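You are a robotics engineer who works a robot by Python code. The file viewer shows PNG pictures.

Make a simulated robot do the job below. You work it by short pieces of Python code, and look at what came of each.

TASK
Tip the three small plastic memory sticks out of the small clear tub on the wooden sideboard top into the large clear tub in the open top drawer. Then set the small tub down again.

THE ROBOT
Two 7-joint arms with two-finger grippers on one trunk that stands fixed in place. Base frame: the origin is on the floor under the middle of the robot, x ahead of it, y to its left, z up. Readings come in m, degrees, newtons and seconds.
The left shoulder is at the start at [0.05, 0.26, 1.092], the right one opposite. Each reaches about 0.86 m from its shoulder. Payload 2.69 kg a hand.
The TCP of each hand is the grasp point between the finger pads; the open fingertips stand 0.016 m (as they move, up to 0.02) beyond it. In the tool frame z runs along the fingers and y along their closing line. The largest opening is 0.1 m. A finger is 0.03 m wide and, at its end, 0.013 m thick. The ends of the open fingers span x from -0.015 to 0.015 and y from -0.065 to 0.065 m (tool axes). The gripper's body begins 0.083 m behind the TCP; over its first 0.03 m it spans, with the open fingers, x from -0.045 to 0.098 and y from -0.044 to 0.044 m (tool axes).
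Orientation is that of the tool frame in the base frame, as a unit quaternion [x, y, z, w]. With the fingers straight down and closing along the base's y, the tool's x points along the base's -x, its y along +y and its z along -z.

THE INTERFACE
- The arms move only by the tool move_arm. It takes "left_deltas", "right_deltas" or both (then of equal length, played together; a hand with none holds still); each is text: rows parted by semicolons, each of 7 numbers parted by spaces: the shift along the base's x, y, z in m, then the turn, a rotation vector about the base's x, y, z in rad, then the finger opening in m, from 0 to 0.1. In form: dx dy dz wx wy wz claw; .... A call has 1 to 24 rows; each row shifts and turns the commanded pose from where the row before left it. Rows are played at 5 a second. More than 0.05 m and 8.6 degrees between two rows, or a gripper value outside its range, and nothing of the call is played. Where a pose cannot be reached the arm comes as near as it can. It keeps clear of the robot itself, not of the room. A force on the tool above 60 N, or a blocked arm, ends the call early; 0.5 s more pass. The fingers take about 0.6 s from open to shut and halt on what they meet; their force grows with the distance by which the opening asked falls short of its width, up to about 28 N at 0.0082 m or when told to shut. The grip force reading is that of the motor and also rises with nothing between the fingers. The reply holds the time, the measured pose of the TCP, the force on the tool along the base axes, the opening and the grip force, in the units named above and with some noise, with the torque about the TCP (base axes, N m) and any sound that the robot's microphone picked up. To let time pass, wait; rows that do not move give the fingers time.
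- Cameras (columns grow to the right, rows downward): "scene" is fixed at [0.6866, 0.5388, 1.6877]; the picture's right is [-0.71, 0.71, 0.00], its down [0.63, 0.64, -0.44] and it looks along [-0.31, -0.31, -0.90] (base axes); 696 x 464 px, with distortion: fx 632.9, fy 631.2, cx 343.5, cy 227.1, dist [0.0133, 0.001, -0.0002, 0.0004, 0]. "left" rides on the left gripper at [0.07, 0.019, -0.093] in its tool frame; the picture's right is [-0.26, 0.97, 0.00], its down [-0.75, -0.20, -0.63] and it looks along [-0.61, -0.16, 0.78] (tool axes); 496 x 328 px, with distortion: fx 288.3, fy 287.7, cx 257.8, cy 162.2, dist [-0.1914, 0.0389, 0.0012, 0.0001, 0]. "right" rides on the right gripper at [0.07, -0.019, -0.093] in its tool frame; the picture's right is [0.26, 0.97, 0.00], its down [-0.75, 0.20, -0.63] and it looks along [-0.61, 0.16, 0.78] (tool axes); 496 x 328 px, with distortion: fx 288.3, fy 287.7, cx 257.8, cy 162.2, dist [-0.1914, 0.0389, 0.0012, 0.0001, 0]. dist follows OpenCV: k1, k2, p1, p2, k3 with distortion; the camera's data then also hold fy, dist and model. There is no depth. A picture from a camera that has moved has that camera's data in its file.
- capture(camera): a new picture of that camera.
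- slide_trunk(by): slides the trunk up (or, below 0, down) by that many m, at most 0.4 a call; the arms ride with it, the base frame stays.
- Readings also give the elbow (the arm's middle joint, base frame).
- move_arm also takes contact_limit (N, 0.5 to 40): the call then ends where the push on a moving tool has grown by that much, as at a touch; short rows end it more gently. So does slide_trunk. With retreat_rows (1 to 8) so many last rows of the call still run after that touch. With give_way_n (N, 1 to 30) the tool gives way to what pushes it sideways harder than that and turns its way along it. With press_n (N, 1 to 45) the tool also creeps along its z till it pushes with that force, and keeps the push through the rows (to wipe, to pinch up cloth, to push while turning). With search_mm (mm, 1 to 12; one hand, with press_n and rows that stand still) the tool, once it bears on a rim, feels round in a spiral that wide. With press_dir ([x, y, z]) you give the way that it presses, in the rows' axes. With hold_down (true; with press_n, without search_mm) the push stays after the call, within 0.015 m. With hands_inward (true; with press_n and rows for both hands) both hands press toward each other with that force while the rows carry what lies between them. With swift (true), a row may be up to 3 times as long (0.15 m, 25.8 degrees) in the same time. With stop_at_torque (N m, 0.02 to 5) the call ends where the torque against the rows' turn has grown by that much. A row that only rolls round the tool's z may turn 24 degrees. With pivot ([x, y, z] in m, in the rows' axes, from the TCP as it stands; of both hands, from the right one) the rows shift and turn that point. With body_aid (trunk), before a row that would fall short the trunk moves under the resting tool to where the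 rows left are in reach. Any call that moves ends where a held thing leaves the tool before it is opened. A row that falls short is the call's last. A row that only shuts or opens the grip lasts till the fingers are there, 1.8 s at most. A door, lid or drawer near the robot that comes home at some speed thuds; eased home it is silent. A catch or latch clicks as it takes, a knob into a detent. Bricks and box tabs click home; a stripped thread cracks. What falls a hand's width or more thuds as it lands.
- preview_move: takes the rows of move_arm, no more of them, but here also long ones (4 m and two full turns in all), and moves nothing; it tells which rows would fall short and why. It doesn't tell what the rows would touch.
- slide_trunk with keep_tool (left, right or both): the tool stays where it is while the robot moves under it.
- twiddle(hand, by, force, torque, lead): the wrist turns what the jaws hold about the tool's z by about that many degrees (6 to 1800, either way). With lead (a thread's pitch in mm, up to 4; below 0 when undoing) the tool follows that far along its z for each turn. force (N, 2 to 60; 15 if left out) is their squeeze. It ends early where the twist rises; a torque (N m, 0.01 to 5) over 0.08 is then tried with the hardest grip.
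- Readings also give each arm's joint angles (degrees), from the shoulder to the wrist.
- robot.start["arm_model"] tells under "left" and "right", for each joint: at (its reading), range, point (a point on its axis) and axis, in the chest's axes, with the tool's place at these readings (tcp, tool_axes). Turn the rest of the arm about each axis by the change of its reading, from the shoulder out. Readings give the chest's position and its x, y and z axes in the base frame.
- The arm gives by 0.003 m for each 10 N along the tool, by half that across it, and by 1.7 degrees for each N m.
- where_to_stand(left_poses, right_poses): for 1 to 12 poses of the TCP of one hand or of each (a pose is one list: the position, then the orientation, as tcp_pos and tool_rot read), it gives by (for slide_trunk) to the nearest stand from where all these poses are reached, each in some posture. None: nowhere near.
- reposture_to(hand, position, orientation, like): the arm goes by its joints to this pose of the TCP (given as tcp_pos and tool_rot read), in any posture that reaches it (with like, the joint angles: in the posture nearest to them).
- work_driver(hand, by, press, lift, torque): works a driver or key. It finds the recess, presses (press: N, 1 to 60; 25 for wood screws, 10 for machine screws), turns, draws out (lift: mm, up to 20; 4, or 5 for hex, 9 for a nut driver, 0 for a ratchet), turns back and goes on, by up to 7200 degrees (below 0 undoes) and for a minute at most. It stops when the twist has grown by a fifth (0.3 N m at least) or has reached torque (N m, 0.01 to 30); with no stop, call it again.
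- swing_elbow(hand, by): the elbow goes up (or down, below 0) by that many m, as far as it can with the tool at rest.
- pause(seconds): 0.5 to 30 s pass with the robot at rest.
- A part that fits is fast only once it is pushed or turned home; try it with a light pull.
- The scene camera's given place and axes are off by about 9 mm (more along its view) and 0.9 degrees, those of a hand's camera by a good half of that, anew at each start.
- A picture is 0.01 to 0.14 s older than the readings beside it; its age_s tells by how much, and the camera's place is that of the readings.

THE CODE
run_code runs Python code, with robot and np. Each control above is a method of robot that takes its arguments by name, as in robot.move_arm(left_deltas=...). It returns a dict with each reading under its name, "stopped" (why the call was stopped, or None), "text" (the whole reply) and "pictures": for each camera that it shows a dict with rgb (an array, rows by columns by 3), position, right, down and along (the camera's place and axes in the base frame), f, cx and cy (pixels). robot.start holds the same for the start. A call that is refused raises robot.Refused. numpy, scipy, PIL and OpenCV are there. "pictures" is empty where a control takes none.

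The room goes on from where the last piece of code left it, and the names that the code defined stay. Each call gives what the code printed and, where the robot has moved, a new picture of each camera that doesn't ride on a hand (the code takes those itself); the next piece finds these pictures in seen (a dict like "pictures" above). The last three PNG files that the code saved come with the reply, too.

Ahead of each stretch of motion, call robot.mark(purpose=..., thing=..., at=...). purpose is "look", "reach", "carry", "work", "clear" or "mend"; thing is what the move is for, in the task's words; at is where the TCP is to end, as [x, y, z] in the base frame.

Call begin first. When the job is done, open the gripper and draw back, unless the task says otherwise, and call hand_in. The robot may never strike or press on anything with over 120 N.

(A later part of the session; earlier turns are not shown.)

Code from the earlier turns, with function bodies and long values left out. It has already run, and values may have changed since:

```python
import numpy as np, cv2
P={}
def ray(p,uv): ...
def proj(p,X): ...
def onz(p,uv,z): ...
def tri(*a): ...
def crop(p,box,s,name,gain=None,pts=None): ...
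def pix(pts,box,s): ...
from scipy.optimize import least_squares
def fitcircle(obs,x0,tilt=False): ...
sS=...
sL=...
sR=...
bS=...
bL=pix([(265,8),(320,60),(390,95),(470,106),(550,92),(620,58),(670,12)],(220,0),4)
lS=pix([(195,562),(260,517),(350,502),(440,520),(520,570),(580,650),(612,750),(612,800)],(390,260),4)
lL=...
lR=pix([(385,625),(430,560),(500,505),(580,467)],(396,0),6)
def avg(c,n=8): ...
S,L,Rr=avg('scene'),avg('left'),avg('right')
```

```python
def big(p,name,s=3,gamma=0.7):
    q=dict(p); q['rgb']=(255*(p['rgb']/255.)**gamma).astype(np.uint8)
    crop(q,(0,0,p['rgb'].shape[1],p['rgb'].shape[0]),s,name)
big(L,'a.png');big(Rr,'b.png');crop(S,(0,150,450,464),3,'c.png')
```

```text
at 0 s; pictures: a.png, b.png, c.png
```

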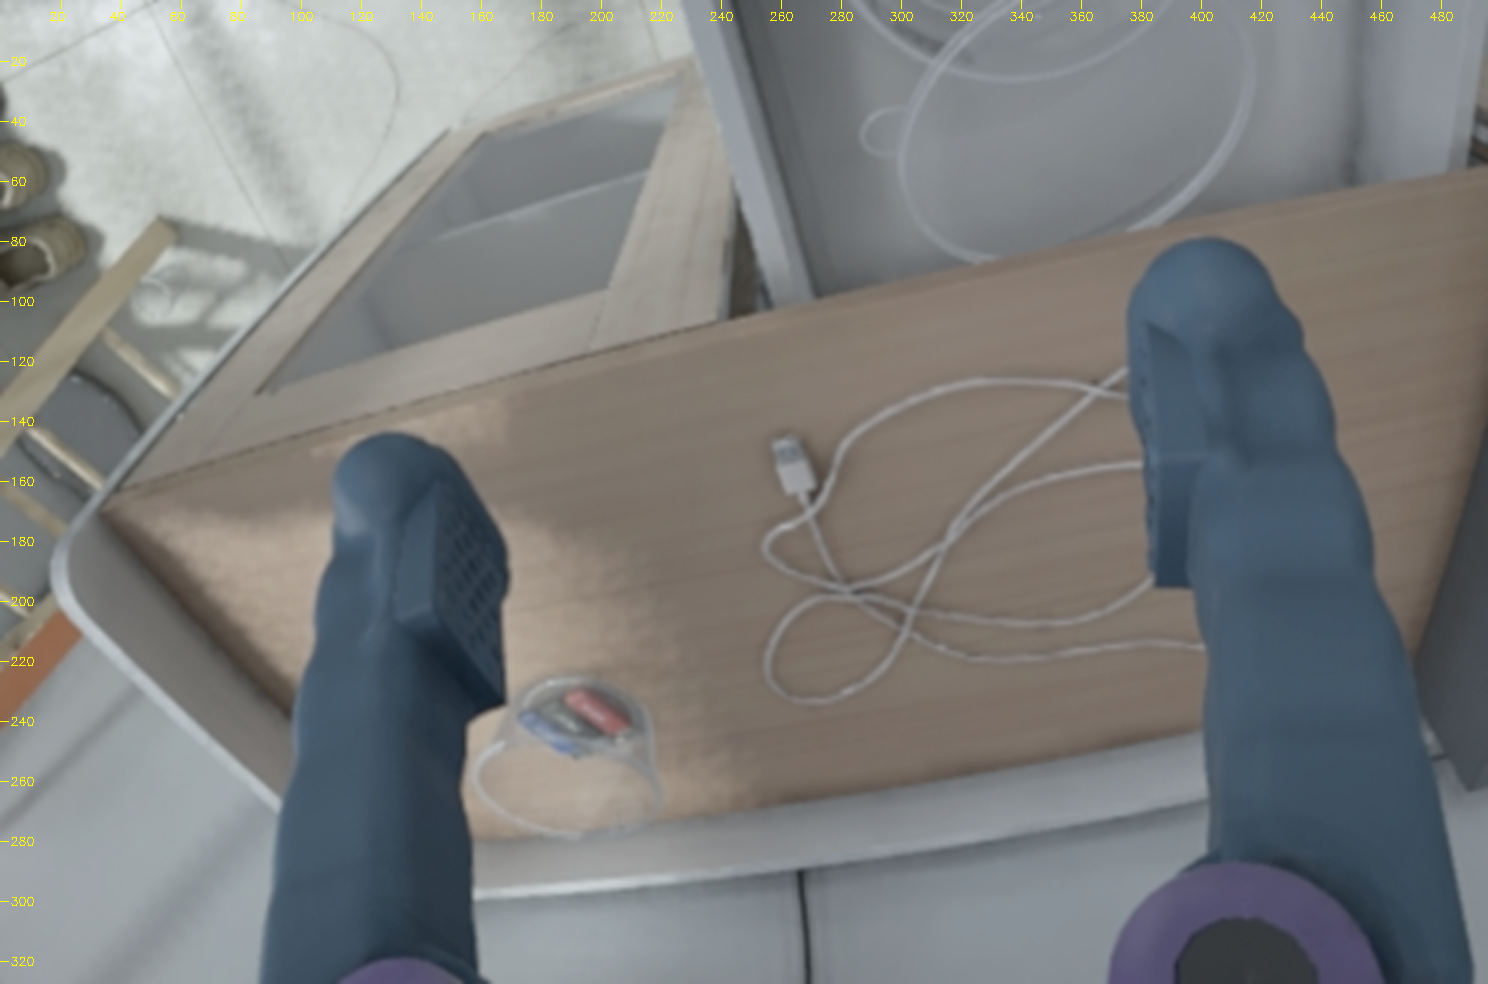

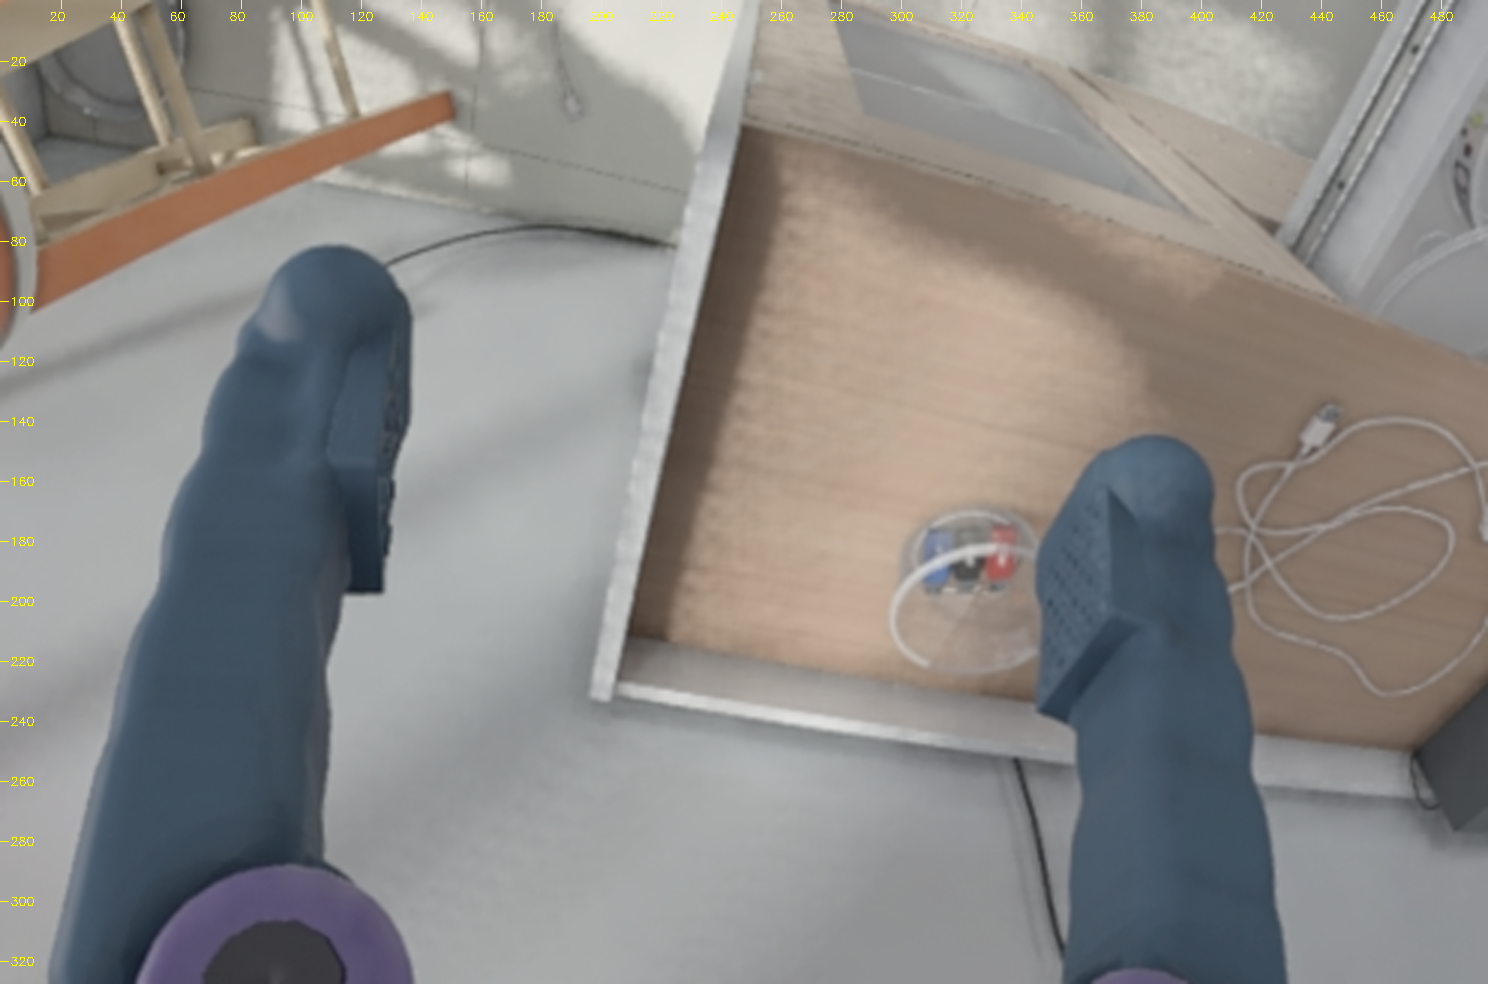

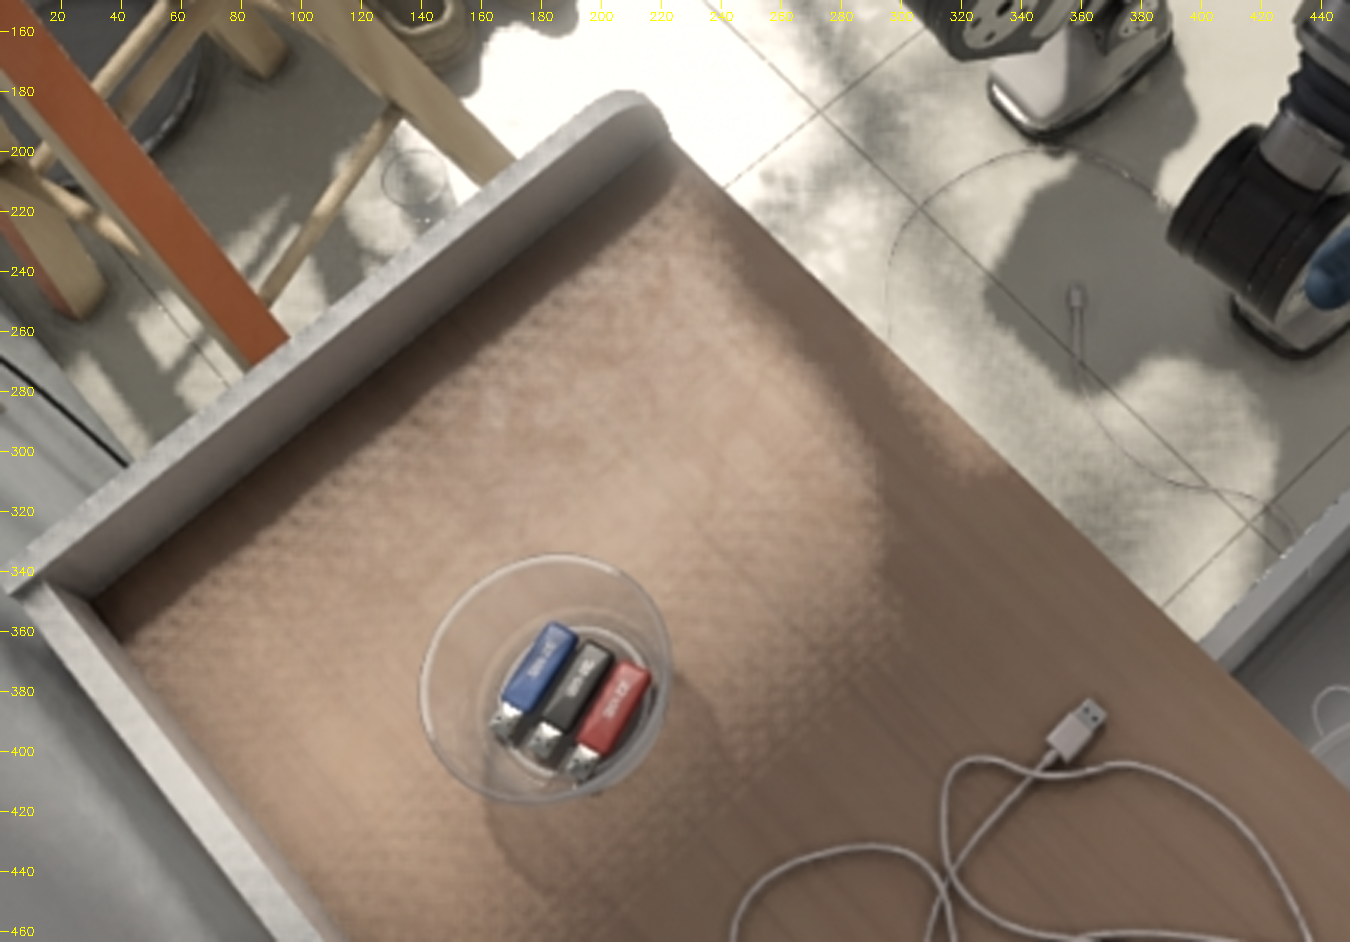

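```python
from scipy.spatial.transform import Rotation as Rot
def adj(p,d):
    q=dict(p); R=Rot.from_rotvec(d[3:6]).as_matrix()
    q['position']=p['position']+d[:3]
    for k in ['right','down','along']: q[k]=R@p[k]
    return q
def px(x,y,box,s): return (box[0]+x/s-.5,box[1]+y/s-.5)
bs,bl,br=((230,364),6),((240,110),6),((396,120),8)
fl=((0,0),3); fs=((0,150),3)
pts={ # name: (dz above table or None, {cam:uv})
 'plug':(0.007,{'S':px(757,190,*bs),'L':px(152,292,*bl),'R':px(345,196,*br)}),
 'plugm':(0.006,{'S':px(802,145,*bs),'L':px(135,243,*bl),'R':px(380,143,*br)}),
 'x1':(0.004,{'S':px(688,263,*bs),'L':px(178,368,*bl),'R':px(280,279,*br)}),
 'x2':(0.004,{'S':px(523,458,*bs),'L':px(248,516,*bl),'R':px(174,446,*br)}),
 'x3':(0.004,{'L':px(752,121,*bl),'R':px(767,287,*br)}),
 'x4':(0.004,{'L':px(388,561,*bl),'R':px(215,541,*br)}),
 'x5':(0.004,{'L':px(372,603,*bl),'R':px(160,595,*br)}),
 'red':(0.014,{'S':px(645,503,(125,320),8),'L':px(520,288,(140,205),9),'R':px(487,312,(280,150),9)}),
 'blk':(0.014,{'S':px(548,448,(125,320),8),'L':px(437,318,(140,205),9),'R':px(388,315,(280,150),9)}),
 'c1':(0.0,{'S':px(670,136,*fs),'L':px(100,505,*fl),'R':px(742,124,*fl)}),
 'c2':(0.0,{'S':px(91,603,*fs),'R':px(626,636,*fl)}),
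 'c3':(None,{'S':px(42,577,*fs),'R':px(616,680,*fl)}),
 'tab':(None,{'S':px(226,506,(390,260),4),'L':px(297,176,(220,0),4),'R':px(490,490,(396,0),6)}),
}
front={'S':[px(*a,*fs) for a in [(723,188),(890,345),(1163,607),(1345,785)]]+[px(443,812,(390,260),4)],
       'L':[px(*a,*fl) for a in [(330,422),(590,350),(815,299),(1130,232),(1480,168)]],
       'R':[px(*a,*fl) for a in [(900,160),(1100,216),(1340,302),(1480,362)]]}
back={'S':[px(*a,*fs) for a in [(120,643),(240,810),(335,940)]],'L':[px(*a,*fl) for a in [(480,840),(750,808),(1000,765),(1195,731)]],'R':[px(*a,*fl) for a in [(750,660),(900,685),(1030,705),(1270,736),(1400,749)]]}
names=list(pts)
cams0={'S':S,'L':L,'R':Rr}
X0=[tri(*[(cams0[c],uv) for c,uv in pts[n][1].items()])[0] for n in names]
tt=np.linspace(0,2*np.pi,721)
def circ(c,r,n=(0,0,1.)):
    n=np.array(n,float);n/=np.linalg.norm(n);a=np.cross([0,1,0],n);a/=np.linalg.norm(a);b=np.cross(n,a)
    return np.array(c)+r*(np.outer(np.cos(tt),a)+np.outer(np.sin(tt),b))
def cres(p,C,q):
    U=proj(p,C);T=np.gradient(U,axis=0);T/=np.linalg.norm(T,axis=1)[:,None];o=[]
    for u in q:
        d=U-u;i=np.argmin((d**2).sum(1));o.append(d[i,0]*T[i,1]-d[i,1]*T[i,0])
    return np.array(o)
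bB=pix([(495,343),(580,365),(645,425),(680,510),(665,600),(610,657),(530,677),(440,650),(375,580),(347,490),(365,405),(420,358)],(390,260),4)
st=robot.start
tips=[(np.array(st['left_tcp_pos'])+[0,.058,-.006],(524,311)),(np.array(st['left_tcp_pos'])+[0,-.058,-.006],(443,244)),(np.array(st['right_tcp_pos'])+[0,-.058,-.006],(164,26))]
def unpack(x):
    cams={c:adj(cams0[c],x[6*i:6*i+6]) for i,c in enumerate('SLR')}
    return cams,x[18],x[19:23],x[23:27],x[27:33],x[33:39],x[39:].reshape(-1,3)
def res(x,verbose=False):
    cams,zt,ln,sm,bg,lid,X=unpack(x);o={}
    o['prior']=np.r_[x[:3]/.007,x[3:6]/.010,x[6:9]/.003,x[9:12]/.006,x[12:15]/.003,x[15:18]/.006]
    for n,Y in zip(names,X):
        o[n]=np.concatenate([(proj(cams[c],Y)[0]-uv)/0.7 for c,uv in pts[n][1].items()]+([[(Y[2]-zt-pts[n][0])/.002]] if pts[n][0] is not None else []))
    for nm,E,a in [('front',front,ln[0]),('back',back,ln[1])]:
        o[nm]=np.array([(lambda Y:(Y[0]-a-ln[2]*Y[1])/.0015)(onz(cams[c],uv,zt)) for c in E for uv in E[c]])
    o['small']=np.concatenate([cres(cams[c],circ(sm[:3],sm[3]),q) for c,q in [('S',sS),('L',sL),('R',sR)]])/.7
    o['big']=np.concatenate([cres(cams[c],circ(bg[:3],bg[3]),q) for c,q in [('S',bS),('L',bL)]])/.7
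    o['bigb']=cres(cams['S'],circ([bg[0],bg[1],bg[4]],bg[5]),bB)/.7
    o['lid']=np.concatenate([cres(cams[c],circ(lid[:3],lid[3],(lid[4],lid[5],1)),q) for c,q in [('S',lS),('L',lL),('R',lR)]])/1.
    o['tips']=np.concatenate([(proj(cams['S'],Y)[0]-uv)/3 for Y,uv in tips])
    o['d']=np.array([ln[3]])
    if verbose:
        for k in o: print(k,o[k].round(1))
    return np.concatenate(list(o.values()))
x0=np.r_[np.zeros(18),.76,.48,.84,0,0,.705,.235,.82,.056,.33,.575,.70,.09,.63,.075,.46,.59,.68,.095,.3,.1,np.ravel(X0)]
def jac(f,x,h=1e-5):
    f0=f(x);return np.stack([(f(x+h*e)-f0)/h for e in np.eye(len(x))],1)
r=least_squares(res,x0,jac=lambda x:jac(res,x),loss='soft_l1',x_scale=0.01,max_nfev=40)
res(r.x,True)
cams,zt,ln,sm,bg,lid,X=unpack(r.x)
np.set_printoptions(precision=4,suppress=True,linewidth=150)
print(r.x[:18].reshape(3,6));print('zt',zt,ln,'\nsmall',sm,'\nbig',bg,'\nlid',lid);print(dict(zip(names,X)))
sd=np.sqrt(np.diag(np.linalg.inv(r.jac.T@r.jac)));print(sd[18:39])
```

```text
prior [ 0.6 -0.6 -1.2 -0.6 -1.1  1.  -1.3  0.1  0.6  0.6 -0.3 -0.1 -0.9  0.7
  0.  -0.8  2.1 -0.5]
plug [ 0.1  0.7 -0.5 -0.2 -0.  -0.1  0.8]
plugm [ 0.   0.5 -0.4 -0.5 -0.1  0.1  1.1]
x1 [-1.1  1.4 -0.7 -0.5  1.5 -0.8  2. ]
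x2 [-0.1  0.9 -1.4 -0.6  0.4 -0.   1.2]
x3 [ 0.4 -0.1 -1.2 -0.4  1.7]
x4 [-0.1 -0.9 -0.2  1.   0.4]
x5 [ 0.4  0.2 -0.4 -0.9  0.5]
red [ 0.   0.4 -0.6  0.   0.2 -0.1  0.1]
blk [-0.3 -0.1  0.1 -0.   0.4 -0.2 -0. ]
c1 [ 0.   0.4  0.   1.   0.1 -0.8 -0.1]
c2 [-0.2  0.1  0.1 -0.4  0.3]
c3 [ 0.6  0.3 -1.1  0.5]
tab [-0.4 -0.5  0.6 -0.4 -0.3  0.4]
front [ 1.6  0.8  0.8  1.6  2.2 -3.9 -3.6 -1.7 -0.7 -0.4  0.3 -1.  -0.5  1. ]
back [-2.2  0.3  1.8 -0.1 -0.9 -3.7  0.4  0.   0.5  1.   0.7 -0.7]
small [ 0.3 -0.5 -1.1  0.1  2.   2.9  1.4 -0.1 -0.8  0.1 -0.3  0.7  0.7  0.5
 -0.6 -0.9 -0.9  0.3  0.4  0.  -0.1  0.2 -0.2 -1.  -2.6  0.2  1.1  0.6
  0.2 -0.1 -0.3 -1.  -0.5 -0.4 -0.3]
big [-0.3  0.1 -0.1 -0.  -0.1  0.7  0.6 -0.2 -0.5 -0.7  0.7 -0.2  0.5 -0.8
  0.   0.1  0.3  0.  -0.2  0.2 -0.3]
bigb [-0.3 -0.  -0.6 -0.1  0.1  0.1  0.2  0.1 -1.2 -0.5  1.7  0.7]
lid [-0.5  0.4  0.   0.1  0.  -0.4  0.2  0.4 -0.1 -0.4 -0.1  0.3 -0.1  0.5
 -0.3 -0.5  0.4  0.4 -0.8 -1.   0.1  0.6  0.6]
tips [-0.2 -0.3  1.4  0.3  2.5 -1. ]
d [-0.]
[[ 0.004  -0.0039 -0.0083 -0.0058 -0.0109  0.0097]
 [-0.0039  0.0003  0.0019  0.0039 -0.0019 -0.0005]
 [-0.0027  0.0021  0.0001 -0.0047  0.0127 -0.0029]]
zt 0.7484420369413602 [ 0.481   0.8637 -0.0056 -0.    ] 
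small [0.7184 0.2296 0.807  0.0563] 
big [0.338  0.5683 0.6718 0.0886 0.6187 0.0685] 
lid [0.464  0.5846 0.6546 0.0918 0.4078 0.0675]
{'plug': array([0.56  , 0.4109, 0.7569]), 'plugm': array([0.5447, 0.4108, 0.7567]), 'x1': array([0.585 , 0.4112, 0.7564]), 'x2': array([0.6421, 0.416 , 0.7548]), 'x3': array([0.5483, 0.5566, 0.7558]), 'x4': array([0.6717, 0.4513, 0.7532]), 'x5': array([0.69  , 0.4444, 0.7534]), 'red': array([0.7024, 0.2464, 0.7627]), 'blk': array([0.7086, 0.2256, 0.7624]), 'c1': array([0.4831, 0.0173, 0.7482]), 'c2': array([0.8594, 0.0199, 0.7491]), 'c3': array([0.861 , 0.0166, 0.7918]), 'tab': array([0.4359, 0.4877, 0.6712])}
[0.0049 0.0035 0.0058 0.0051 1.     0.0041 0.0027 0.0044 0.0006 0.0035 0.0028 0.0059 0.0009 0.0068 0.0008 0.0035 0.0031 0.0061 0.0014 0.0212 0.0214]
at 0 s; pictures: none, as the robot has not moved
```

```python
cS,cL,cR=cams['S'],cams['L'],cams['R']
B=((390,260),4)
for z in [.68,.69,.70,.71,.72]:
    print(z,'S side inner',onz(cS,px(68,441,*B),z),onz(cS,px(470,45,*B),z),'outer',onz(cS,px(42,418,*B),z),'| L inner',onz(cL,px(203,395,(220,0),4),z),onz(cL,px(90,5,(220,0),4),z),'outer',onz(cL,px(172,405,(220,0),4),z),onz(cL,px(45,20,(220,0),4),z),'| R',onz(cR,px(340,590,(396,0),6),z),onz(cR,px(595,160,(396,0),6),z))
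for z in [.61,.615,.62]:
    print(z,'floor',onz(cS,px(1115,603,*B),z),onz(cS,px(612,185,*B),z),onz(cS,px(85,455,*B),z),onz(cS,px(450,85,*B),z),onz(cS,px(965,810,*B),z))
for z in [.70,.72,.74]:
    print(z,'front top inner',onz(cS,px(610,28,*B),z),onz(cS,px(1220,515,*B),z),'outer',onz(cS,px(640,3,*B),z),onz(cS,px(1220,475,*B),z), 'far side',onz(cS,px(1215,572,*B),z))
# sticks
A=((125,320),8)
for a in [(510,315),(340,590),(600,365),(440,640),(705,415),(540,700)]: print(onz(cS,px(*a,*A),.760))
# small tub bottom
sb=pix([(540,258),(440,272),(350,325),(290,420),(275,510),(650,290),(710,335)],(125,320),8)
for rr in [.042,.044,.046,.048]:
    print(rr,cres(cS,circ([sm[0],sm[1],zt+.002],rr),sb).round(1))
# pads
Rl=Rot.from_quat(st['left_tool_rot']).as_matrix();tl=np.array(st['left_tcp_pos'])
def ontool(p,uv,y):
    o,d=ray(p,uv);o=Rl.T@(o-tl);d=Rl.T@d;return o+d*(y-o[1])/d[1]
for a in [(440,485),(432,622),(503,705),(508,570),(470,480)]: print('pad',ontool(cL,px(*a,*fl),-.05))
pp=np.vstack([proj(cL,circ([sm[0],sm[1],zt+.001],.045))[::12],proj(cL,circ(sm[:3],sm[3]))[::12]])
crop(L,(140,205,240,305),9,'a.png',1,pp)
pp=np.vstack([proj(cR,circ([sm[0],sm[1],zt+.001],.045))[::12],proj(cR,circ(sm[:3],sm[3]))[::12]])
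crop(Rr,(280,150,380,250),9,'b.png',1,pp)
pp=np.vstack([proj(cS,circ([sm[0],sm[1],zt+.001],.045))[::12],proj(cS,circ(sm[:3],sm[3]))[::12]])
crop(S,(125,320,245,435),8,'c.png',1,pp)
```

```text
0.68 S side inner [0.4635 0.4284 0.68  ] [0.2194 0.4324 0.68  ] outer [0.4641 0.4149 0.68  ] | L inner [0.5081 0.435  0.68  ] [0.36   0.4336 0.68  ] outer [0.5092 0.4224 0.68  ] [0.3607 0.4182 0.68  ] | R [0.486  0.4452 0.68  ] [0.3269 0.4454 0.68  ]
0.69 S side inner [0.4657 0.4294 0.69  ] [0.2242 0.4334 0.69  ] outer [0.4664 0.4161 0.69  ] | L inner [0.5031 0.4358 0.69  ] [0.3588 0.4344 0.69  ] outer [0.5042 0.4235 0.69  ] [0.3594 0.4194 0.69  ] | R [0.4837 0.4363 0.69  ] [0.3278 0.4365 0.69  ]
0.7 S side inner [0.468  0.4305 0.7   ] [0.2289 0.4344 0.7   ] outer [0.4686 0.4173 0.7   ] | L inner [0.4982 0.4365 0.7   ] [0.3576 0.4352 0.7   ] outer [0.4993 0.4246 0.7   ] [0.3582 0.4206 0.7   ] | R [0.4814 0.4274 0.7   ] [0.3287 0.4276 0.7   ]
0.71 S side inner [0.4703 0.4316 0.71  ] [0.2336 0.4355 0.71  ] outer [0.4709 0.4185 0.71  ] | L inner [0.4933 0.4373 0.71  ] [0.3563 0.436  0.71  ] outer [0.4943 0.4257 0.71  ] [0.3569 0.4218 0.71  ] | R [0.4791 0.4185 0.71  ] [0.3296 0.4187 0.71  ]
0.72 S side inner [0.4726 0.4326 0.72  ] [0.2383 0.4365 0.72  ] outer [0.4732 0.4197 0.72  ] | L inner [0.4884 0.4381 0.72  ] [0.3551 0.4369 0.72  ] outer [0.4893 0.4268 0.72  ] [0.3556 0.423  0.72  ] | R [0.4768 0.4097 0.72  ] [0.3305 0.4098 0.72  ]
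0.61 floor [0.1922 0.7644 0.61  ] [0.1941 0.5112 0.61  ] [0.4468 0.43   0.61  ] [0.2079 0.4312 0.61  ] [0.3025 0.7678 0.61  ]
0.615 floor [0.1945 0.7633 0.615 ] [0.1964 0.5113 0.615 ] [0.4479 0.4305 0.615 ] [0.2102 0.4317 0.615 ] [0.3043 0.7667 0.615 ]
0.62 floor [0.1968 0.7622 0.62  ] [0.1988 0.5114 0.62  ] [0.4491 0.4309 0.62  ] [0.2124 0.4322 0.62  ] [0.3061 0.7656 0.62  ]
0.7 front top inner [0.1818 0.4703 0.7   ] [0.178  0.7544 0.7   ] outer [0.1639 0.472  0.7   ] [0.1648 0.7462 0.7   ] far side [0.1979 0.7646 0.7   ]
0.72 front top inner [0.1922 0.4716 0.72  ] [0.1885 0.7499 0.72  ] outer [0.1747 0.4733 0.72  ] [0.1756 0.7419 0.72  ] far side [0.2079 0.7599 0.72  ]
0.74 front top inner [0.2026 0.4729 0.74  ] [0.199  0.7454 0.74  ] outer [0.1855 0.4746 0.74  ] [0.1863 0.7375 0.74  ] far side [0.218  0.7552 0.74  ]
[0.6982 0.201  0.76  ]
[0.7509 0.219  0.76  ]
[0.6922 0.2199 0.76  ]
[0.7436 0.2386 0.76  ]
[0.6843 0.2405 0.76  ]
[0.7374 0.2594 0.76  ]
0.042 [3.9 5.3 6.1 5.  3.5 2.2 1.7]
0.044 [2.6 4.  4.8 3.7 2.1 0.8 0.3]
0.046 [ 1.3  2.7  3.5  2.4  0.8 -0.5 -1.1]
0.048 [-0.   1.5  2.3  1.1 -0.6 -1.9 -2.5]
pad [ 0.0137 -0.05    0.0019]
pad [ 0.0046 -0.05   -0.0172]
pad [-0.0164 -0.05   -0.0158]
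pad [-0.0077 -0.05    0.0053]
pad [ 0.0084 -0.05    0.0096]
at 0 s; pictures: a.png, b.png, c.png
```

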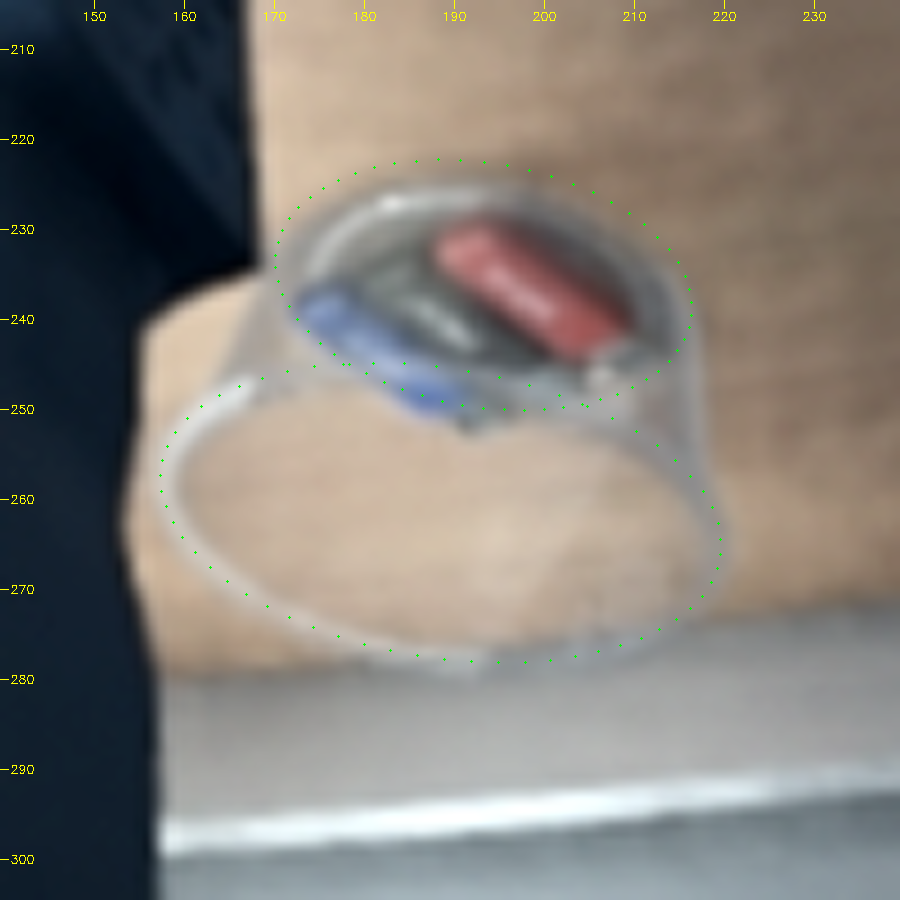

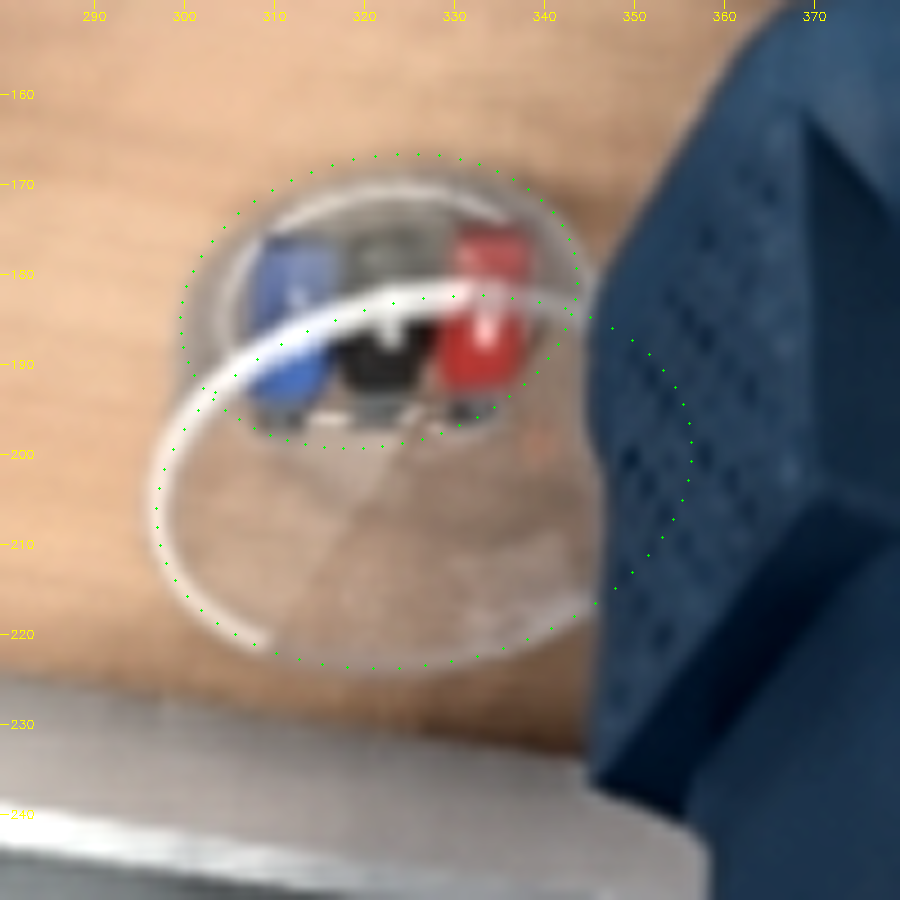

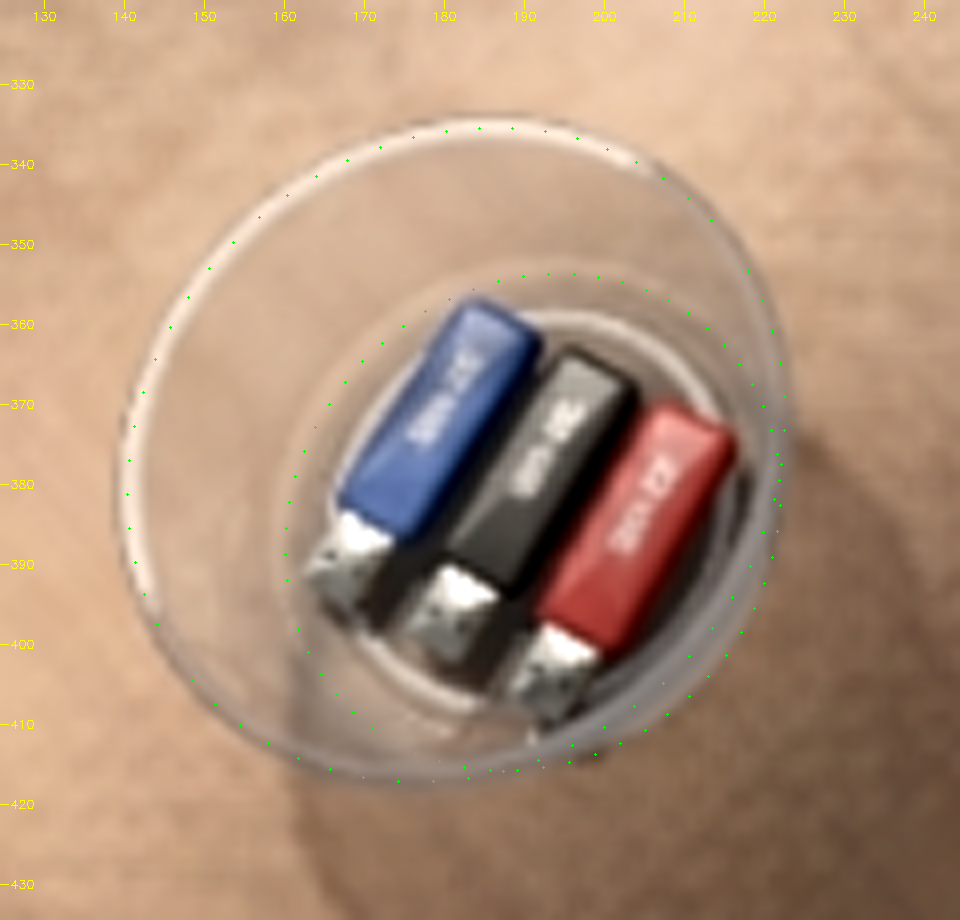

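```python
from scipy.spatial.transform import Slerp
D=np.radians
def Rz(a): return Rot.from_rotvec([0,0,D(a)]).as_matrix()
def grip(phi,p,depth=0.015,tap=10,r=0.0555):
    er=np.array([np.cos(D(phi)),np.sin(D(phi)),0]);ez=np.array([0,0,1.])
    y=np.cos(D(tap))*er-np.sin(D(tap))*ez; z0=-np.cos(D(tap))*ez-np.sin(D(tap))*er; x0=np.cross(y,z0)
    z=np.cos(D(p))*z0-np.sin(D(p))*x0
    return r*er+depth*z0, np.stack([np.cross(y,z),y,z],1)
def tubpose(lip,uaz_w,tilt,uaz_t,r=0.056):
    u=np.array([np.cos(D(uaz_w)),np.sin(D(uaz_w)),0]); ax=np.cross([0,0,1],u)
    Rt=Rot.from_rotvec(ax*D(tilt)).as_matrix()@Rz(uaz_w-uaz_t)
    return np.array(lip)-Rt@(r*np.array([np.cos(D(uaz_t)),np.sin(D(uaz_t)),0])),Rt
def rows(p0,R0,poses):
    out=[]
    for p,R,w in poses:
        out.append(' '.join(f'{v:.5f}' for v in [*(p-p0),*Rot.from_matrix(R@R0.T).as_rotvec(),w]));p0,R0=p,R
    return '; '.join(out)
AM=st['arm_model']['left']
def fk(q,chest):
    R=np.eye(3);t=np.zeros(3);pts_=[];axs=[]
    for i in range(7):
        a=np.array(AM['axis'][i]);a/=np.linalg.norm(a);p=np.array(AM['point'][i])
        pts_.append(R@p+t+chest);axs.append(R@a)
        Ri=Rot.from_rotvec(a*D(q[i]-AM['at'][i])).as_matrix()
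        t=R@(p-Ri@p)+t;R=R@Ri
    return R@np.array(AM['tcp'])+t+chest,R@np.array(AM['tool_axes']).T,np.array(pts_),np.array(axs)
def ikstep(q,p,R,chest,it=30):
    q=np.array(q,float);lo,hi=np.array(AM['range']).T
    for k in range(it):
        P_,R_,pt,ax=fk(q,chest);e=np.r_[p-P_,.3*Rot.from_matrix(R@R_.T).as_rotvec()]
        if np.linalg.norm(e)<1e-4:break
        J=np.vstack([np.cross(ax,P_-pt).T,.3*ax.T])
        q=np.clip(q+np.degrees(J.T@np.linalg.solve(J@J.T+1e-4*np.eye(6),e)),lo,hi)
    return q,np.linalg.norm(e)
def interp(a,b,n):
    sl=Slerp([0,1],Rot.from_matrix([a[1],b[1]]))
    return [(a[0]+(b[0]-a[0])*s,sl(s).as_matrix(),a[2]+(b[2]-a[2])*s) for s in np.linspace(0,1,n+1)[1:]]
C0=np.array(sm[:3]);chest=np.array(st['chest position'])
def plan(phi,p,delta,uw,lip=(.32,.575,.695)):
    gp,gR=grip(phi,p);ut=phi-180+delta
    K=[(C0+gp-0.08*gR[:,2],gR,.04),(C0+gp,gR,.04),(C0+gp+[0,0,.07],gR,.04)]
    for tilt,dz in [(15,.1),(45,.04),(70,.01),(90,0),(110,0),(125,0)]:
        c,Rt=tubpose(np.array(lip)+[0,0,dz],uw,tilt,ut);K.append((c+Rt@gp,Rt@gR,.04))
    return K
for a in [(90,25,35,-90),(90,25,35,-105),(90,20,20,-100)]:
    K=plan(*a);q=np.array(st['left_joint angles']);cur=(tl,Rl,.1);print(a)
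    for k in K:
        for s in interp(cur,k,10): q,e=ikstep(q,s[0],s[1],chest)
        cur=k;pt=fk(q,chest)[2];print(k[0].round(3),k[1][:,2].round(2),q.round(0),round(e,4),'elb',pt[3].round(2),'wr',pt[5].round(3))
    pv=robot.preview_move(left_deltas=rows(tl,Rl,K));print(pv['text'])
```

```text
(90, 25, 35, -90)
[0.685 0.295 0.864] [ 0.42 -0.16 -0.89] [-66. 147.  39.  70. 123. -36.  25.] 0.0325 elb [0.31 0.43 1.19] wr [0.596 0.344 1.066]
[0.718 0.283 0.792] [ 0.42 -0.16 -0.89] [-66. 147.  34.  61. 135. -29.  17.] 0.1697 elb [0.31 0.43 1.19] wr [0.612 0.397 1.078]
[0.718 0.283 0.862] [ 0.42 -0.16 -0.89] [-66. 147.  41.  61. 129. -38.  20.] 0.1056 elb [0.31 0.43 1.19] wr [0.618 0.375 1.103]
[0.35  0.675 0.806] [ 0.26 -0.13 -0.96] [-31.  68.  40.  83.  83. -82. -56.] 0.0 elb [0.   0.57 0.99] wr [0.298 0.701 1.003]
[0.35  0.656 0.795] [ 0.26  0.37 -0.89] [-41.  65.  38. 107.  48. -75. -35.] 0.0 elb [-0.02  0.57  0.99] wr [0.298 0.58  0.978]
[0.35  0.623 0.793] [ 0.26  0.71 -0.65] [-41.  74.  19. 118.  18. -83. -10.] 0.0 elb [0.01 0.58 1.01] wr [0.298 0.477 0.927]
[0.35  0.59  0.794] [ 0.26  0.89 -0.37] [ -13.   70.  -19.  119.   -7. -101.   -7.] 0.0 elb [0.04 0.57 0.97] wr [0.298 0.407 0.87 ]
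[0.35  0.555 0.793] [ 0.26  0.97 -0.04] [  -2.   59.  -36.  113.  -35. -113.  -15.] 0.0 elb [0.06 0.54 0.91] wr [0.298 0.357 0.802]
[0.35  0.53  0.785] [0.26 0.94 0.21] [  -2.   50.  -39.  103.  -56. -115.  -22.] 0.0001 elb [0.06 0.51 0.87] wr [0.298 0.337 0.742]
left hand would fall short: row 1, 2, 3, 4 (row 1: joint 1, 2 at its end (1 is at the shoulder); short by 0.015 m and 1.0 degrees; another posture of the arm reaches the last pose; with body_aid the robot looks for a place from which the rows are in reach)
(90, 25, 35, -105)
[0.685 0.295 0.864] [ 0.42 -0.16 -0.89] [-66. 147.  39.  70. 123. -36.  25.] 0.0325 elb [0.31 0.43 1.19] wr [0.596 0.344 1.066]
[0.718 0.283 0.792] [ 0.42 -0.16 -0.89] [-66. 147.  34.  61. 135. -29.  17.] 0.1697 elb [0.31 0.43 1.19] wr [0.612 0.397 1.078]
[0.718 0.283 0.862] [ 0.42 -0.16 -0.89] [-66. 147.  41.  61. 129. -38.  20.] 0.1056 elb [0.31 0.43 1.19] wr [0.618 0.375 1.103]
[0.375 0.664 0.806] [ 0.21 -0.19 -0.96] [-34.  79.  31.  78.  97. -76. -70.] 0.0 elb [0.03 0.59 1.04] wr [0.331 0.702 1.003]
[0.37  0.645 0.795] [ 0.34  0.29 -0.89] [-45.  68.  40. 105.  55. -67. -49.] 0.0 elb [-0.02  0.57  1.  ] wr [0.3   0.586 0.978]
[0.362 0.613 0.793] [ 0.43  0.62 -0.65] [-47.  66.  27. 120.  14. -71. -26.] 0.0 elb [-0.03  0.57  0.99] wr [0.273 0.486 0.927]
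[0.353 0.581 0.794] [ 0.48  0.8  -0.37] [-36.  68.   1. 124. -16. -85. -13.] 0.0 elb [-0.01  0.57  0.98] wr [0.255 0.418 0.87 ]
[0.344 0.548 0.793] [ 0.5   0.87 -0.04] [-23.  59. -20. 119. -45. -96. -16.] 0.0 elb [-0.    0.54  0.92] wr [0.242 0.37  0.802]
[0.338 0.524 0.785] [0.49 0.85 0.21] [ -18.   52.  -30.  110.  -65. -101.  -17.] 0.0 elb [0.   0.52 0.89] wr [0.237 0.35  0.742]
left hand would fall short: row 1, 2, 3, 4 (row 1: joint 1, 2 at its end (1 is at the shoulder); short by 0.015 m and 1.0 degrees; another posture of the arm reaches the last pose; with body_aid the robot looks for a place from which the rows are in reach)
(90, 20, 20, -100)
[0.691 0.296 0.866] [ 0.34 -0.16 -0.93] [-66. 147.  40.  63. 130. -44.  18.] 0.0669 elb [0.31 0.43 1.19] wr [0.613 0.367 1.095]
[0.718 0.283 0.792] [ 0.34 -0.16 -0.93] [-66. 147.  35.  57. 141. -36.  12.] 0.1877 elb [0.31 0.43 1.19] wr [0.62  0.412 1.096]
[0.718 0.283 0.862] [ 0.34 -0.16 -0.93] [-66. 147.  42.  56. 134. -45.  15.] 0.1297 elb [0.31 0.43 1.19] wr [0.626 0.395 1.123]
[0.356 0.676 0.808] [ 0.26 -0.07 -0.96] [-29.  67.  38.  85.  78. -83. -49.] 0.0 elb [0.01 0.57 0.98] wr [0.303 0.69  1.006]
[0.353 0.656 0.799] [ 0.34  0.41 -0.85] [-39.  60.  39. 110.  42. -73. -32.] 0.0 elb [-0.04  0.55  0.96] wr [0.283 0.572 0.973]
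[0.347 0.621 0.799] [ 0.4   0.72 -0.57] [-40.  58.  23. 122.   3. -77. -13.] 0.0 elb [-0.05  0.54  0.95] wr [0.265 0.474 0.916]
[0.34  0.586 0.801] [ 0.42  0.87 -0.27] [-33.  57.   1. 123. -27. -88.  -5.] 0.0 elb [-0.03  0.54  0.93] wr [0.254 0.409 0.856]
[0.334 0.55  0.799] [0.43 0.9  0.06] [-23.  52. -17. 116. -55. -97.  -6.] 0.0 elb [-0.02  0.52  0.89] wr [0.246 0.365 0.786]
[0.329 0.524 0.79 ] [0.42 0.85 0.31] [ -18.   47.  -26.  106.  -73. -102.   -6.] 0.0 elb [-0.01  0.5   0.86] wr [0.243 0.349 0.727]
left hand would fall short: row 1, 2, 3, 4 (row 1: joint 1, 2 at its end (1 is at the shoulder); short by 0.033 m and 2.0 degrees; another posture of the arm reaches the last pose; with body_aid the robot looks for a place from which the rows are in reach)
at 0 s; pictures: scene
```

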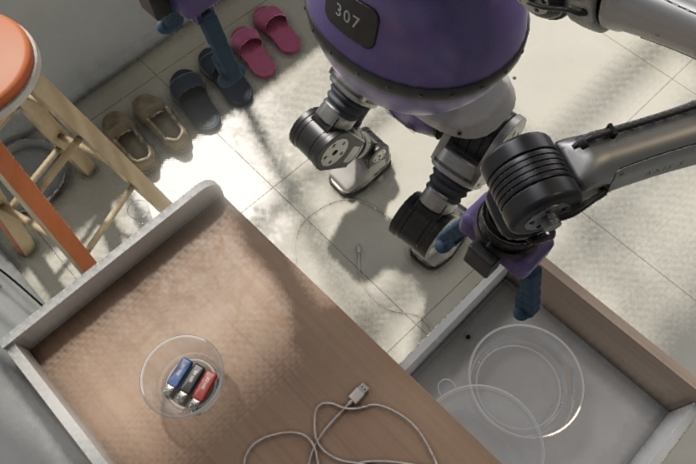

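```python
q0=np.array(st['left_joint angles'])
K=plan(90,25,35,-105)
pre=(K[1][0]-0.10*K[1][1][:,2],K[1][1],.1)
sols=[]
for g in [[20,70,-20,70,100,-50,20],[40,55,-45,70,90,-50,20],[45,40,-50,70,70,-50,10],[35,30,-45,70,60,-40,0],[30,15,-20,70,40,-30,0]]:
    q1,e=ikstep(g,pre[0],pre[1],chest,100);print('\nq1',q1.round(0),e,'elb',fk(q1,chest)[2][3].round(2));sols.append(q1)
    print(np.array([np.r_[fk(q0+(q1-q0)*s,chest)[0],fk(q0+(q1-q0)*s,chest)[1][:,2]] for s in np.linspace(0,1,6)]).round(2))
    q=q1;cur=pre
    for k in K[1:]:
        for s in interp(cur,k,10): q,e=ikstep(q,s[0],s[1],chest)
        cur=k;pt=fk(q,chest)[2];print(k[0].round(3),q.round(0),round(e,4),'elb',pt[3].round(2),'wr',pt[5].round(3))
print(robot.where_to_stand(left_poses=[list(k[0])+list(Rot.from_matrix(k[1]).as_quat()) for k in K])['text'])
```

```text
q1 [ 72.  41. -64.  73.  69. -73.  30.] 9.127463533783535e-07 elb [0.3  0.46 1.02]
[[ 0.38  0.45  0.99  0.    0.   -1.  ]
 [ 0.41  0.51  0.95  0.15 -0.12 -0.98]
 [ 0.45  0.51  0.89  0.24 -0.22 -0.95]
 [ 0.52  0.47  0.85  0.29 -0.27 -0.92]
 [ 0.6   0.39  0.84  0.33 -0.26 -0.91]
 [ 0.68  0.3   0.88  0.42 -0.16 -0.89]]
[0.718 0.283 0.792] [ 68.  30. -66.  54.  67. -62.  23.] 0.0 elb [0.33 0.41 0.99] wr [0.632 0.315 0.975]
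[0.718 0.283 0.862] [ 74.  32. -65.  58.  68. -70.  25.] 0.0 elb [0.33 0.42 1.02] wr [0.632 0.315 1.045]
[0.375 0.664 0.806] [ 45.  95. -65.  78. 114. -63. -74.] 0.0 elb [0.05 0.59 1.1 ] wr [0.331 0.702 1.003]
[0.37  0.645 0.795] [ 38. 102. -68. 105.  65. -44. -32.] 0.0 elb [0.02 0.59 1.14] wr [0.3   0.586 0.978]
[0.362 0.613 0.793] [ 36.  98. -74. 120.  18. -63.   2.] 0.0 elb [0.04 0.59 1.12] wr [0.273 0.486 0.927]
[0.353 0.581 0.794] [ 32.  88. -79. 124.  -6. -89.   9.] 0.0 elb [0.07 0.59 1.07] wr [0.255 0.418 0.87 ]
[0.344 0.548 0.793] [  28.   76.  -84.  119.  -26. -111.    5.] 0.0 elb [0.1  0.58 1.  ] wr [0.242 0.37  0.802]
[0.338 0.524 0.785] [   4.   64.  -60.  110.  -51. -115.   -8.] 0.0019 elb [0.07 0.55 0.93] wr [0.237 0.35  0.742]

q1 [ 72.  41. -65.  73.  70. -72.  31.] 6.123205056900587e-06 elb [0.3  0.46 1.02]
[[ 0.38  0.45  0.99  0.    0.   -1.  ]
 [ 0.41  0.51  0.95  0.15 -0.12 -0.98]
 [ 0.45  0.51  0.89  0.24 -0.22 -0.95]
 [ 0.52  0.47  0.85  0.29 -0.28 -0.92]
 [ 0.6   0.39  0.84  0.33 -0.26 -0.91]
 [ 0.68  0.3   0.88  0.42 -0.16 -0.89]]
[0.718 0.283 0.792] [ 68.  30. -67.  54.  68. -62.  23.] 0.0 elb [0.33 0.41 0.99] wr [0.632 0.315 0.975]
[0.718 0.283 0.862] [ 74.  32. -65.  58.  69. -69.  25.] 0.0 elb [0.33 0.42 1.02] wr [0.632 0.315 1.045]
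[0.375 0.664 0.806] [ 46.  95. -66.  78. 114. -64. -74.] 0.0 elb [0.05 0.59 1.1 ] wr [0.331 0.702 1.003]
[0.37  0.645 0.795] [ 40. 102. -69. 105.  65. -44. -32.] 0.0 elb [0.02 0.59 1.14] wr [0.3   0.586 0.978]
[0.362 0.613 0.793] [ 37.  98. -75. 120.  18. -63.   2.] 0.0 elb [0.04 0.59 1.12] wr [0.273 0.486 0.927]
[0.353 0.581 0.794] [ 33.  88. -80. 124.  -6. -89.   9.] 0.0 elb [0.07 0.59 1.07] wr [0.255 0.418 0.87 ]
[0.344 0.548 0.793] [  29.   76.  -85.  119.  -26. -111.    6.] 0.0 elb [0.1  0.58 1.  ] wr [0.242 0.37  0.802]
[0.338 0.524 0.785] [   4.   64.  -60.  110.  -51. -115.   -8.] 0.0019 elb [0.07 0.55 0.93] wr [0.237 0.35  0.742]

q1 [ 67.  38. -54.  73.  63. -77.  28.] 9.922879681466114e-07 elb [0.3  0.45 1.  ]
[[ 0.38  0.45  0.99  0.    0.   -1.  ]
 [ 0.41  0.51  0.95  0.15 -0.11 -0.98]
 [ 0.45  0.52  0.9   0.25 -0.19 -0.95]
 [ 0.52  0.48  0.85  0.3  -0.25 -0.92]
 [ 0.6   0.4   0.84  0.34 -0.24 -0.91]
 [ 0.68  0.3   0.88  0.42 -0.16 -0.89]]
[0.718 0.283 0.792] [ 64.  28. -57.  54.  61. -66.  21.] 0.0 elb [0.32 0.4  0.97] wr [0.632 0.315 0.975]
[0.718 0.283 0.862] [ 70.  30. -56.  58.  62. -73.  23.] 0.0 elb [0.33 0.41 1.  ] wr [0.632 0.315 1.045]
[0.375 0.664 0.806] [ 32.  96. -54.  78. 116. -62. -74.] 0.0 elb [0.05 0.59 1.11] wr [0.331 0.702 1.003]
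[0.37  0.645 0.795] [ 24. 104. -57. 105.  67. -40. -30.] 0.0 elb [0.03 0.58 1.15] wr [0.3   0.586 0.978]
[0.362 0.613 0.793] [ 23.  99. -63. 120.  18. -62.   5.] 0.0 elb [0.04 0.59 1.13] wr [0.273 0.486 0.927]
[0.353 0.581 0.794] [ 20.  88. -66. 124.  -6. -89.   9.] 0.0 elb [0.07 0.59 1.07] wr [0.255 0.418 0.87 ]
[0.344 0.548 0.793] [  17.   75.  -71.  119.  -29. -110.    3.] 0.0 elb [0.09 0.57 0.99] wr [0.242 0.37  0.802]
[0.338 0.524 0.785] [   4.   64.  -60.  110.  -51. -115.   -8.] 0.0017 elb [0.07 0.55 0.93] wr [0.237 0.35  0.742]

q1 [ 62.  35. -45.  73.  57. -81.  26.] 4.467439232908716e-05 elb [0.3  0.44 0.97]
[[ 0.38  0.45  0.99  0.    0.   -1.  ]
 [ 0.41  0.51  0.95  0.16 -0.09 -0.98]
 [ 0.45  0.53  0.9   0.26 -0.17 -0.95]
 [ 0.52  0.49  0.86  0.31 -0.22 -0.93]
 [ 0.6   0.4   0.85  0.35 -0.22 -0.91]
 [ 0.68  0.3   0.88  0.42 -0.16 -0.89]]
[0.718 0.283 0.792] [ 61.  26. -48.  54.  54. -69.  19.] 0.0 elb [0.32 0.39 0.96] wr [0.632 0.315 0.975]
[0.718 0.283 0.862] [ 66.  27. -47.  58.  56. -77.  21.] 0.0 elb [0.33 0.4  0.98] wr [0.632 0.315 1.045]
[0.375 0.664 0.806] [ 16.  97. -41.  78. 119. -60. -76.] 0.0001 elb [0.06 0.59 1.12] wr [0.331 0.702 1.003]
[0.37  0.645 0.795] [  4. 109. -44. 105.  68. -33. -25.] 0.0 elb [0.06 0.58 1.19] wr [0.3   0.586 0.978]
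[0.362 0.613 0.793] [  7. 101. -49. 120.  18. -61.   8.] 0.0 elb [0.06 0.59 1.14] wr [0.273 0.486 0.927]
[0.353 0.581 0.794] [  4.  88. -50. 124.  -6. -89.   8.] 0.0 elb [0.06 0.59 1.06] wr [0.255 0.418 0.87 ]
[0.344 0.548 0.793] [   4.   73.  -56.  119.  -32. -107.   -1.] 0.0 elb [0.07 0.57 0.98] wr [0.242 0.37  0.802]
[0.338 0.524 0.785] [   4.   64.  -60.  110.  -51. -115.   -8.] 0.0011 elb [0.07 0.55 0.93] wr [0.237 0.35  0.742]

q1 [ 52.  17. -11.  73.  29. -96.  10.] 1.0071421539611425e-06 elb [0.31 0.35 0.91]
[[ 0.38  0.45  0.99  0.    0.   -1.  ]
 [ 0.42  0.52  0.97  0.21 -0.05 -0.98]
 [ 0.46  0.55  0.92  0.34 -0.09 -0.94]
 [ 0.53  0.52  0.86  0.39 -0.13 -0.91]
 [ 0.61  0.43  0.85  0.4  -0.17 -0.9 ]
 [ 0.68  0.3   0.88  0.42 -0.16 -0.89]]
[0.718 0.283 0.792] [ 53.  12. -13.  54.  26. -79.   6.] 0.0 elb [0.32 0.33 0.91] wr [0.632 0.315 0.975]
[0.718 0.283 0.862] [ 58.  13. -13.  58.  27. -88.   8.] 0.0 elb [0.33 0.33 0.93] wr [0.632 0.315 1.045]
[0.375 0.664 0.806] [  -1.   58.   30.   78.   66. -100.  -74.] 0.0 elb [0.06 0.54 0.92] wr [0.331 0.702 1.003]
[0.37  0.645 0.795] [-18.  49.  35. 105.  41. -85. -65.] 0.0 elb [0.   0.52 0.89] wr [0.3   0.586 0.978]
[0.362 0.613 0.793] [-26.  42.  27. 120.   7. -76. -54.] 0.0 elb [-0.04  0.49  0.87] wr [0.273 0.486 0.927]
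[0.353 0.581 0.794] [-29.  35.  15. 124. -26. -72. -45.] 0.0 elb [-0.06  0.46  0.85] wr [0.255 0.418 0.87 ]
[0.344 0.548 0.793] [-29.  30.   3. 119. -60. -72. -34.] 0.0 elb [-0.07  0.43  0.83] wr [0.242 0.37  0.802]
[0.338 0.524 0.785] [-27.  29.  -5. 110. -82. -77. -24.] 0.0 elb [-0.07  0.42  0.82] wr [0.237 0.35  0.742]
by: -0.1
at 0 s; pictures: scene
```

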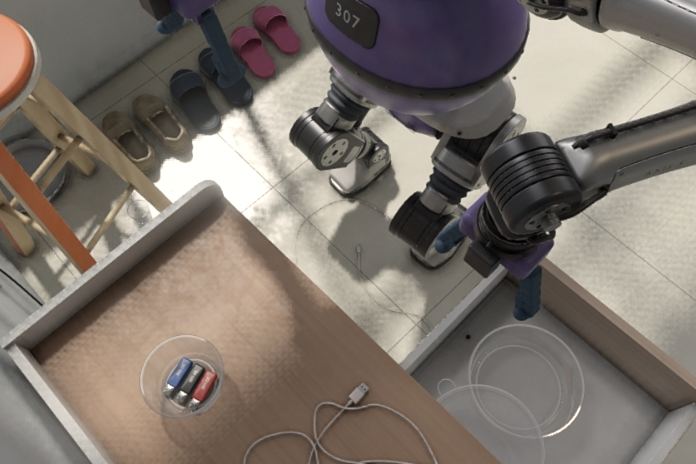

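```python
def P7(k): return [float(v) for v in k[0]]+[float(v) for v in Rot.from_matrix(k[1]).as_quat()]
for a in [(90,25,35,-105),(100,25,35,-100),(110,20,30,-100)]:
    K=plan(*a)
    print(a,[robot.where_to_stand(left_poses=[P7(k)])['text'] for k in K], robot.where_to_stand(left_poses=[P7(k) for k in K])['text'])
```

```text
(90, 25, 35, -105) ['by: 0.0', 'by: -0.1', 'by: 0.0', 'by: -0.1', 'by: 0.0', 'by: 0.0', 'by: 0.0', 'by: 0.0', 'by: 0.0'] by: -0.1
(100, 25, 35, -100) ['by: 0.0', 'by: -0.1', 'by: 0.0', 'by: 0.0', 'by: 0.0', 'by: 0.0', 'by: 0.0', 'by: 0.0', 'by: 0.0'] by: 0.0
(110, 20, 30, -100) ['by: 0.0', 'by: -0.1', 'by: 0.0', 'by: 0.0', 'by: 0.0', 'by: 0.0', 'by: 0.0', 'by: 0.0', 'by: 0.0'] by: 0.0
at 0 s; pictures: scene
```

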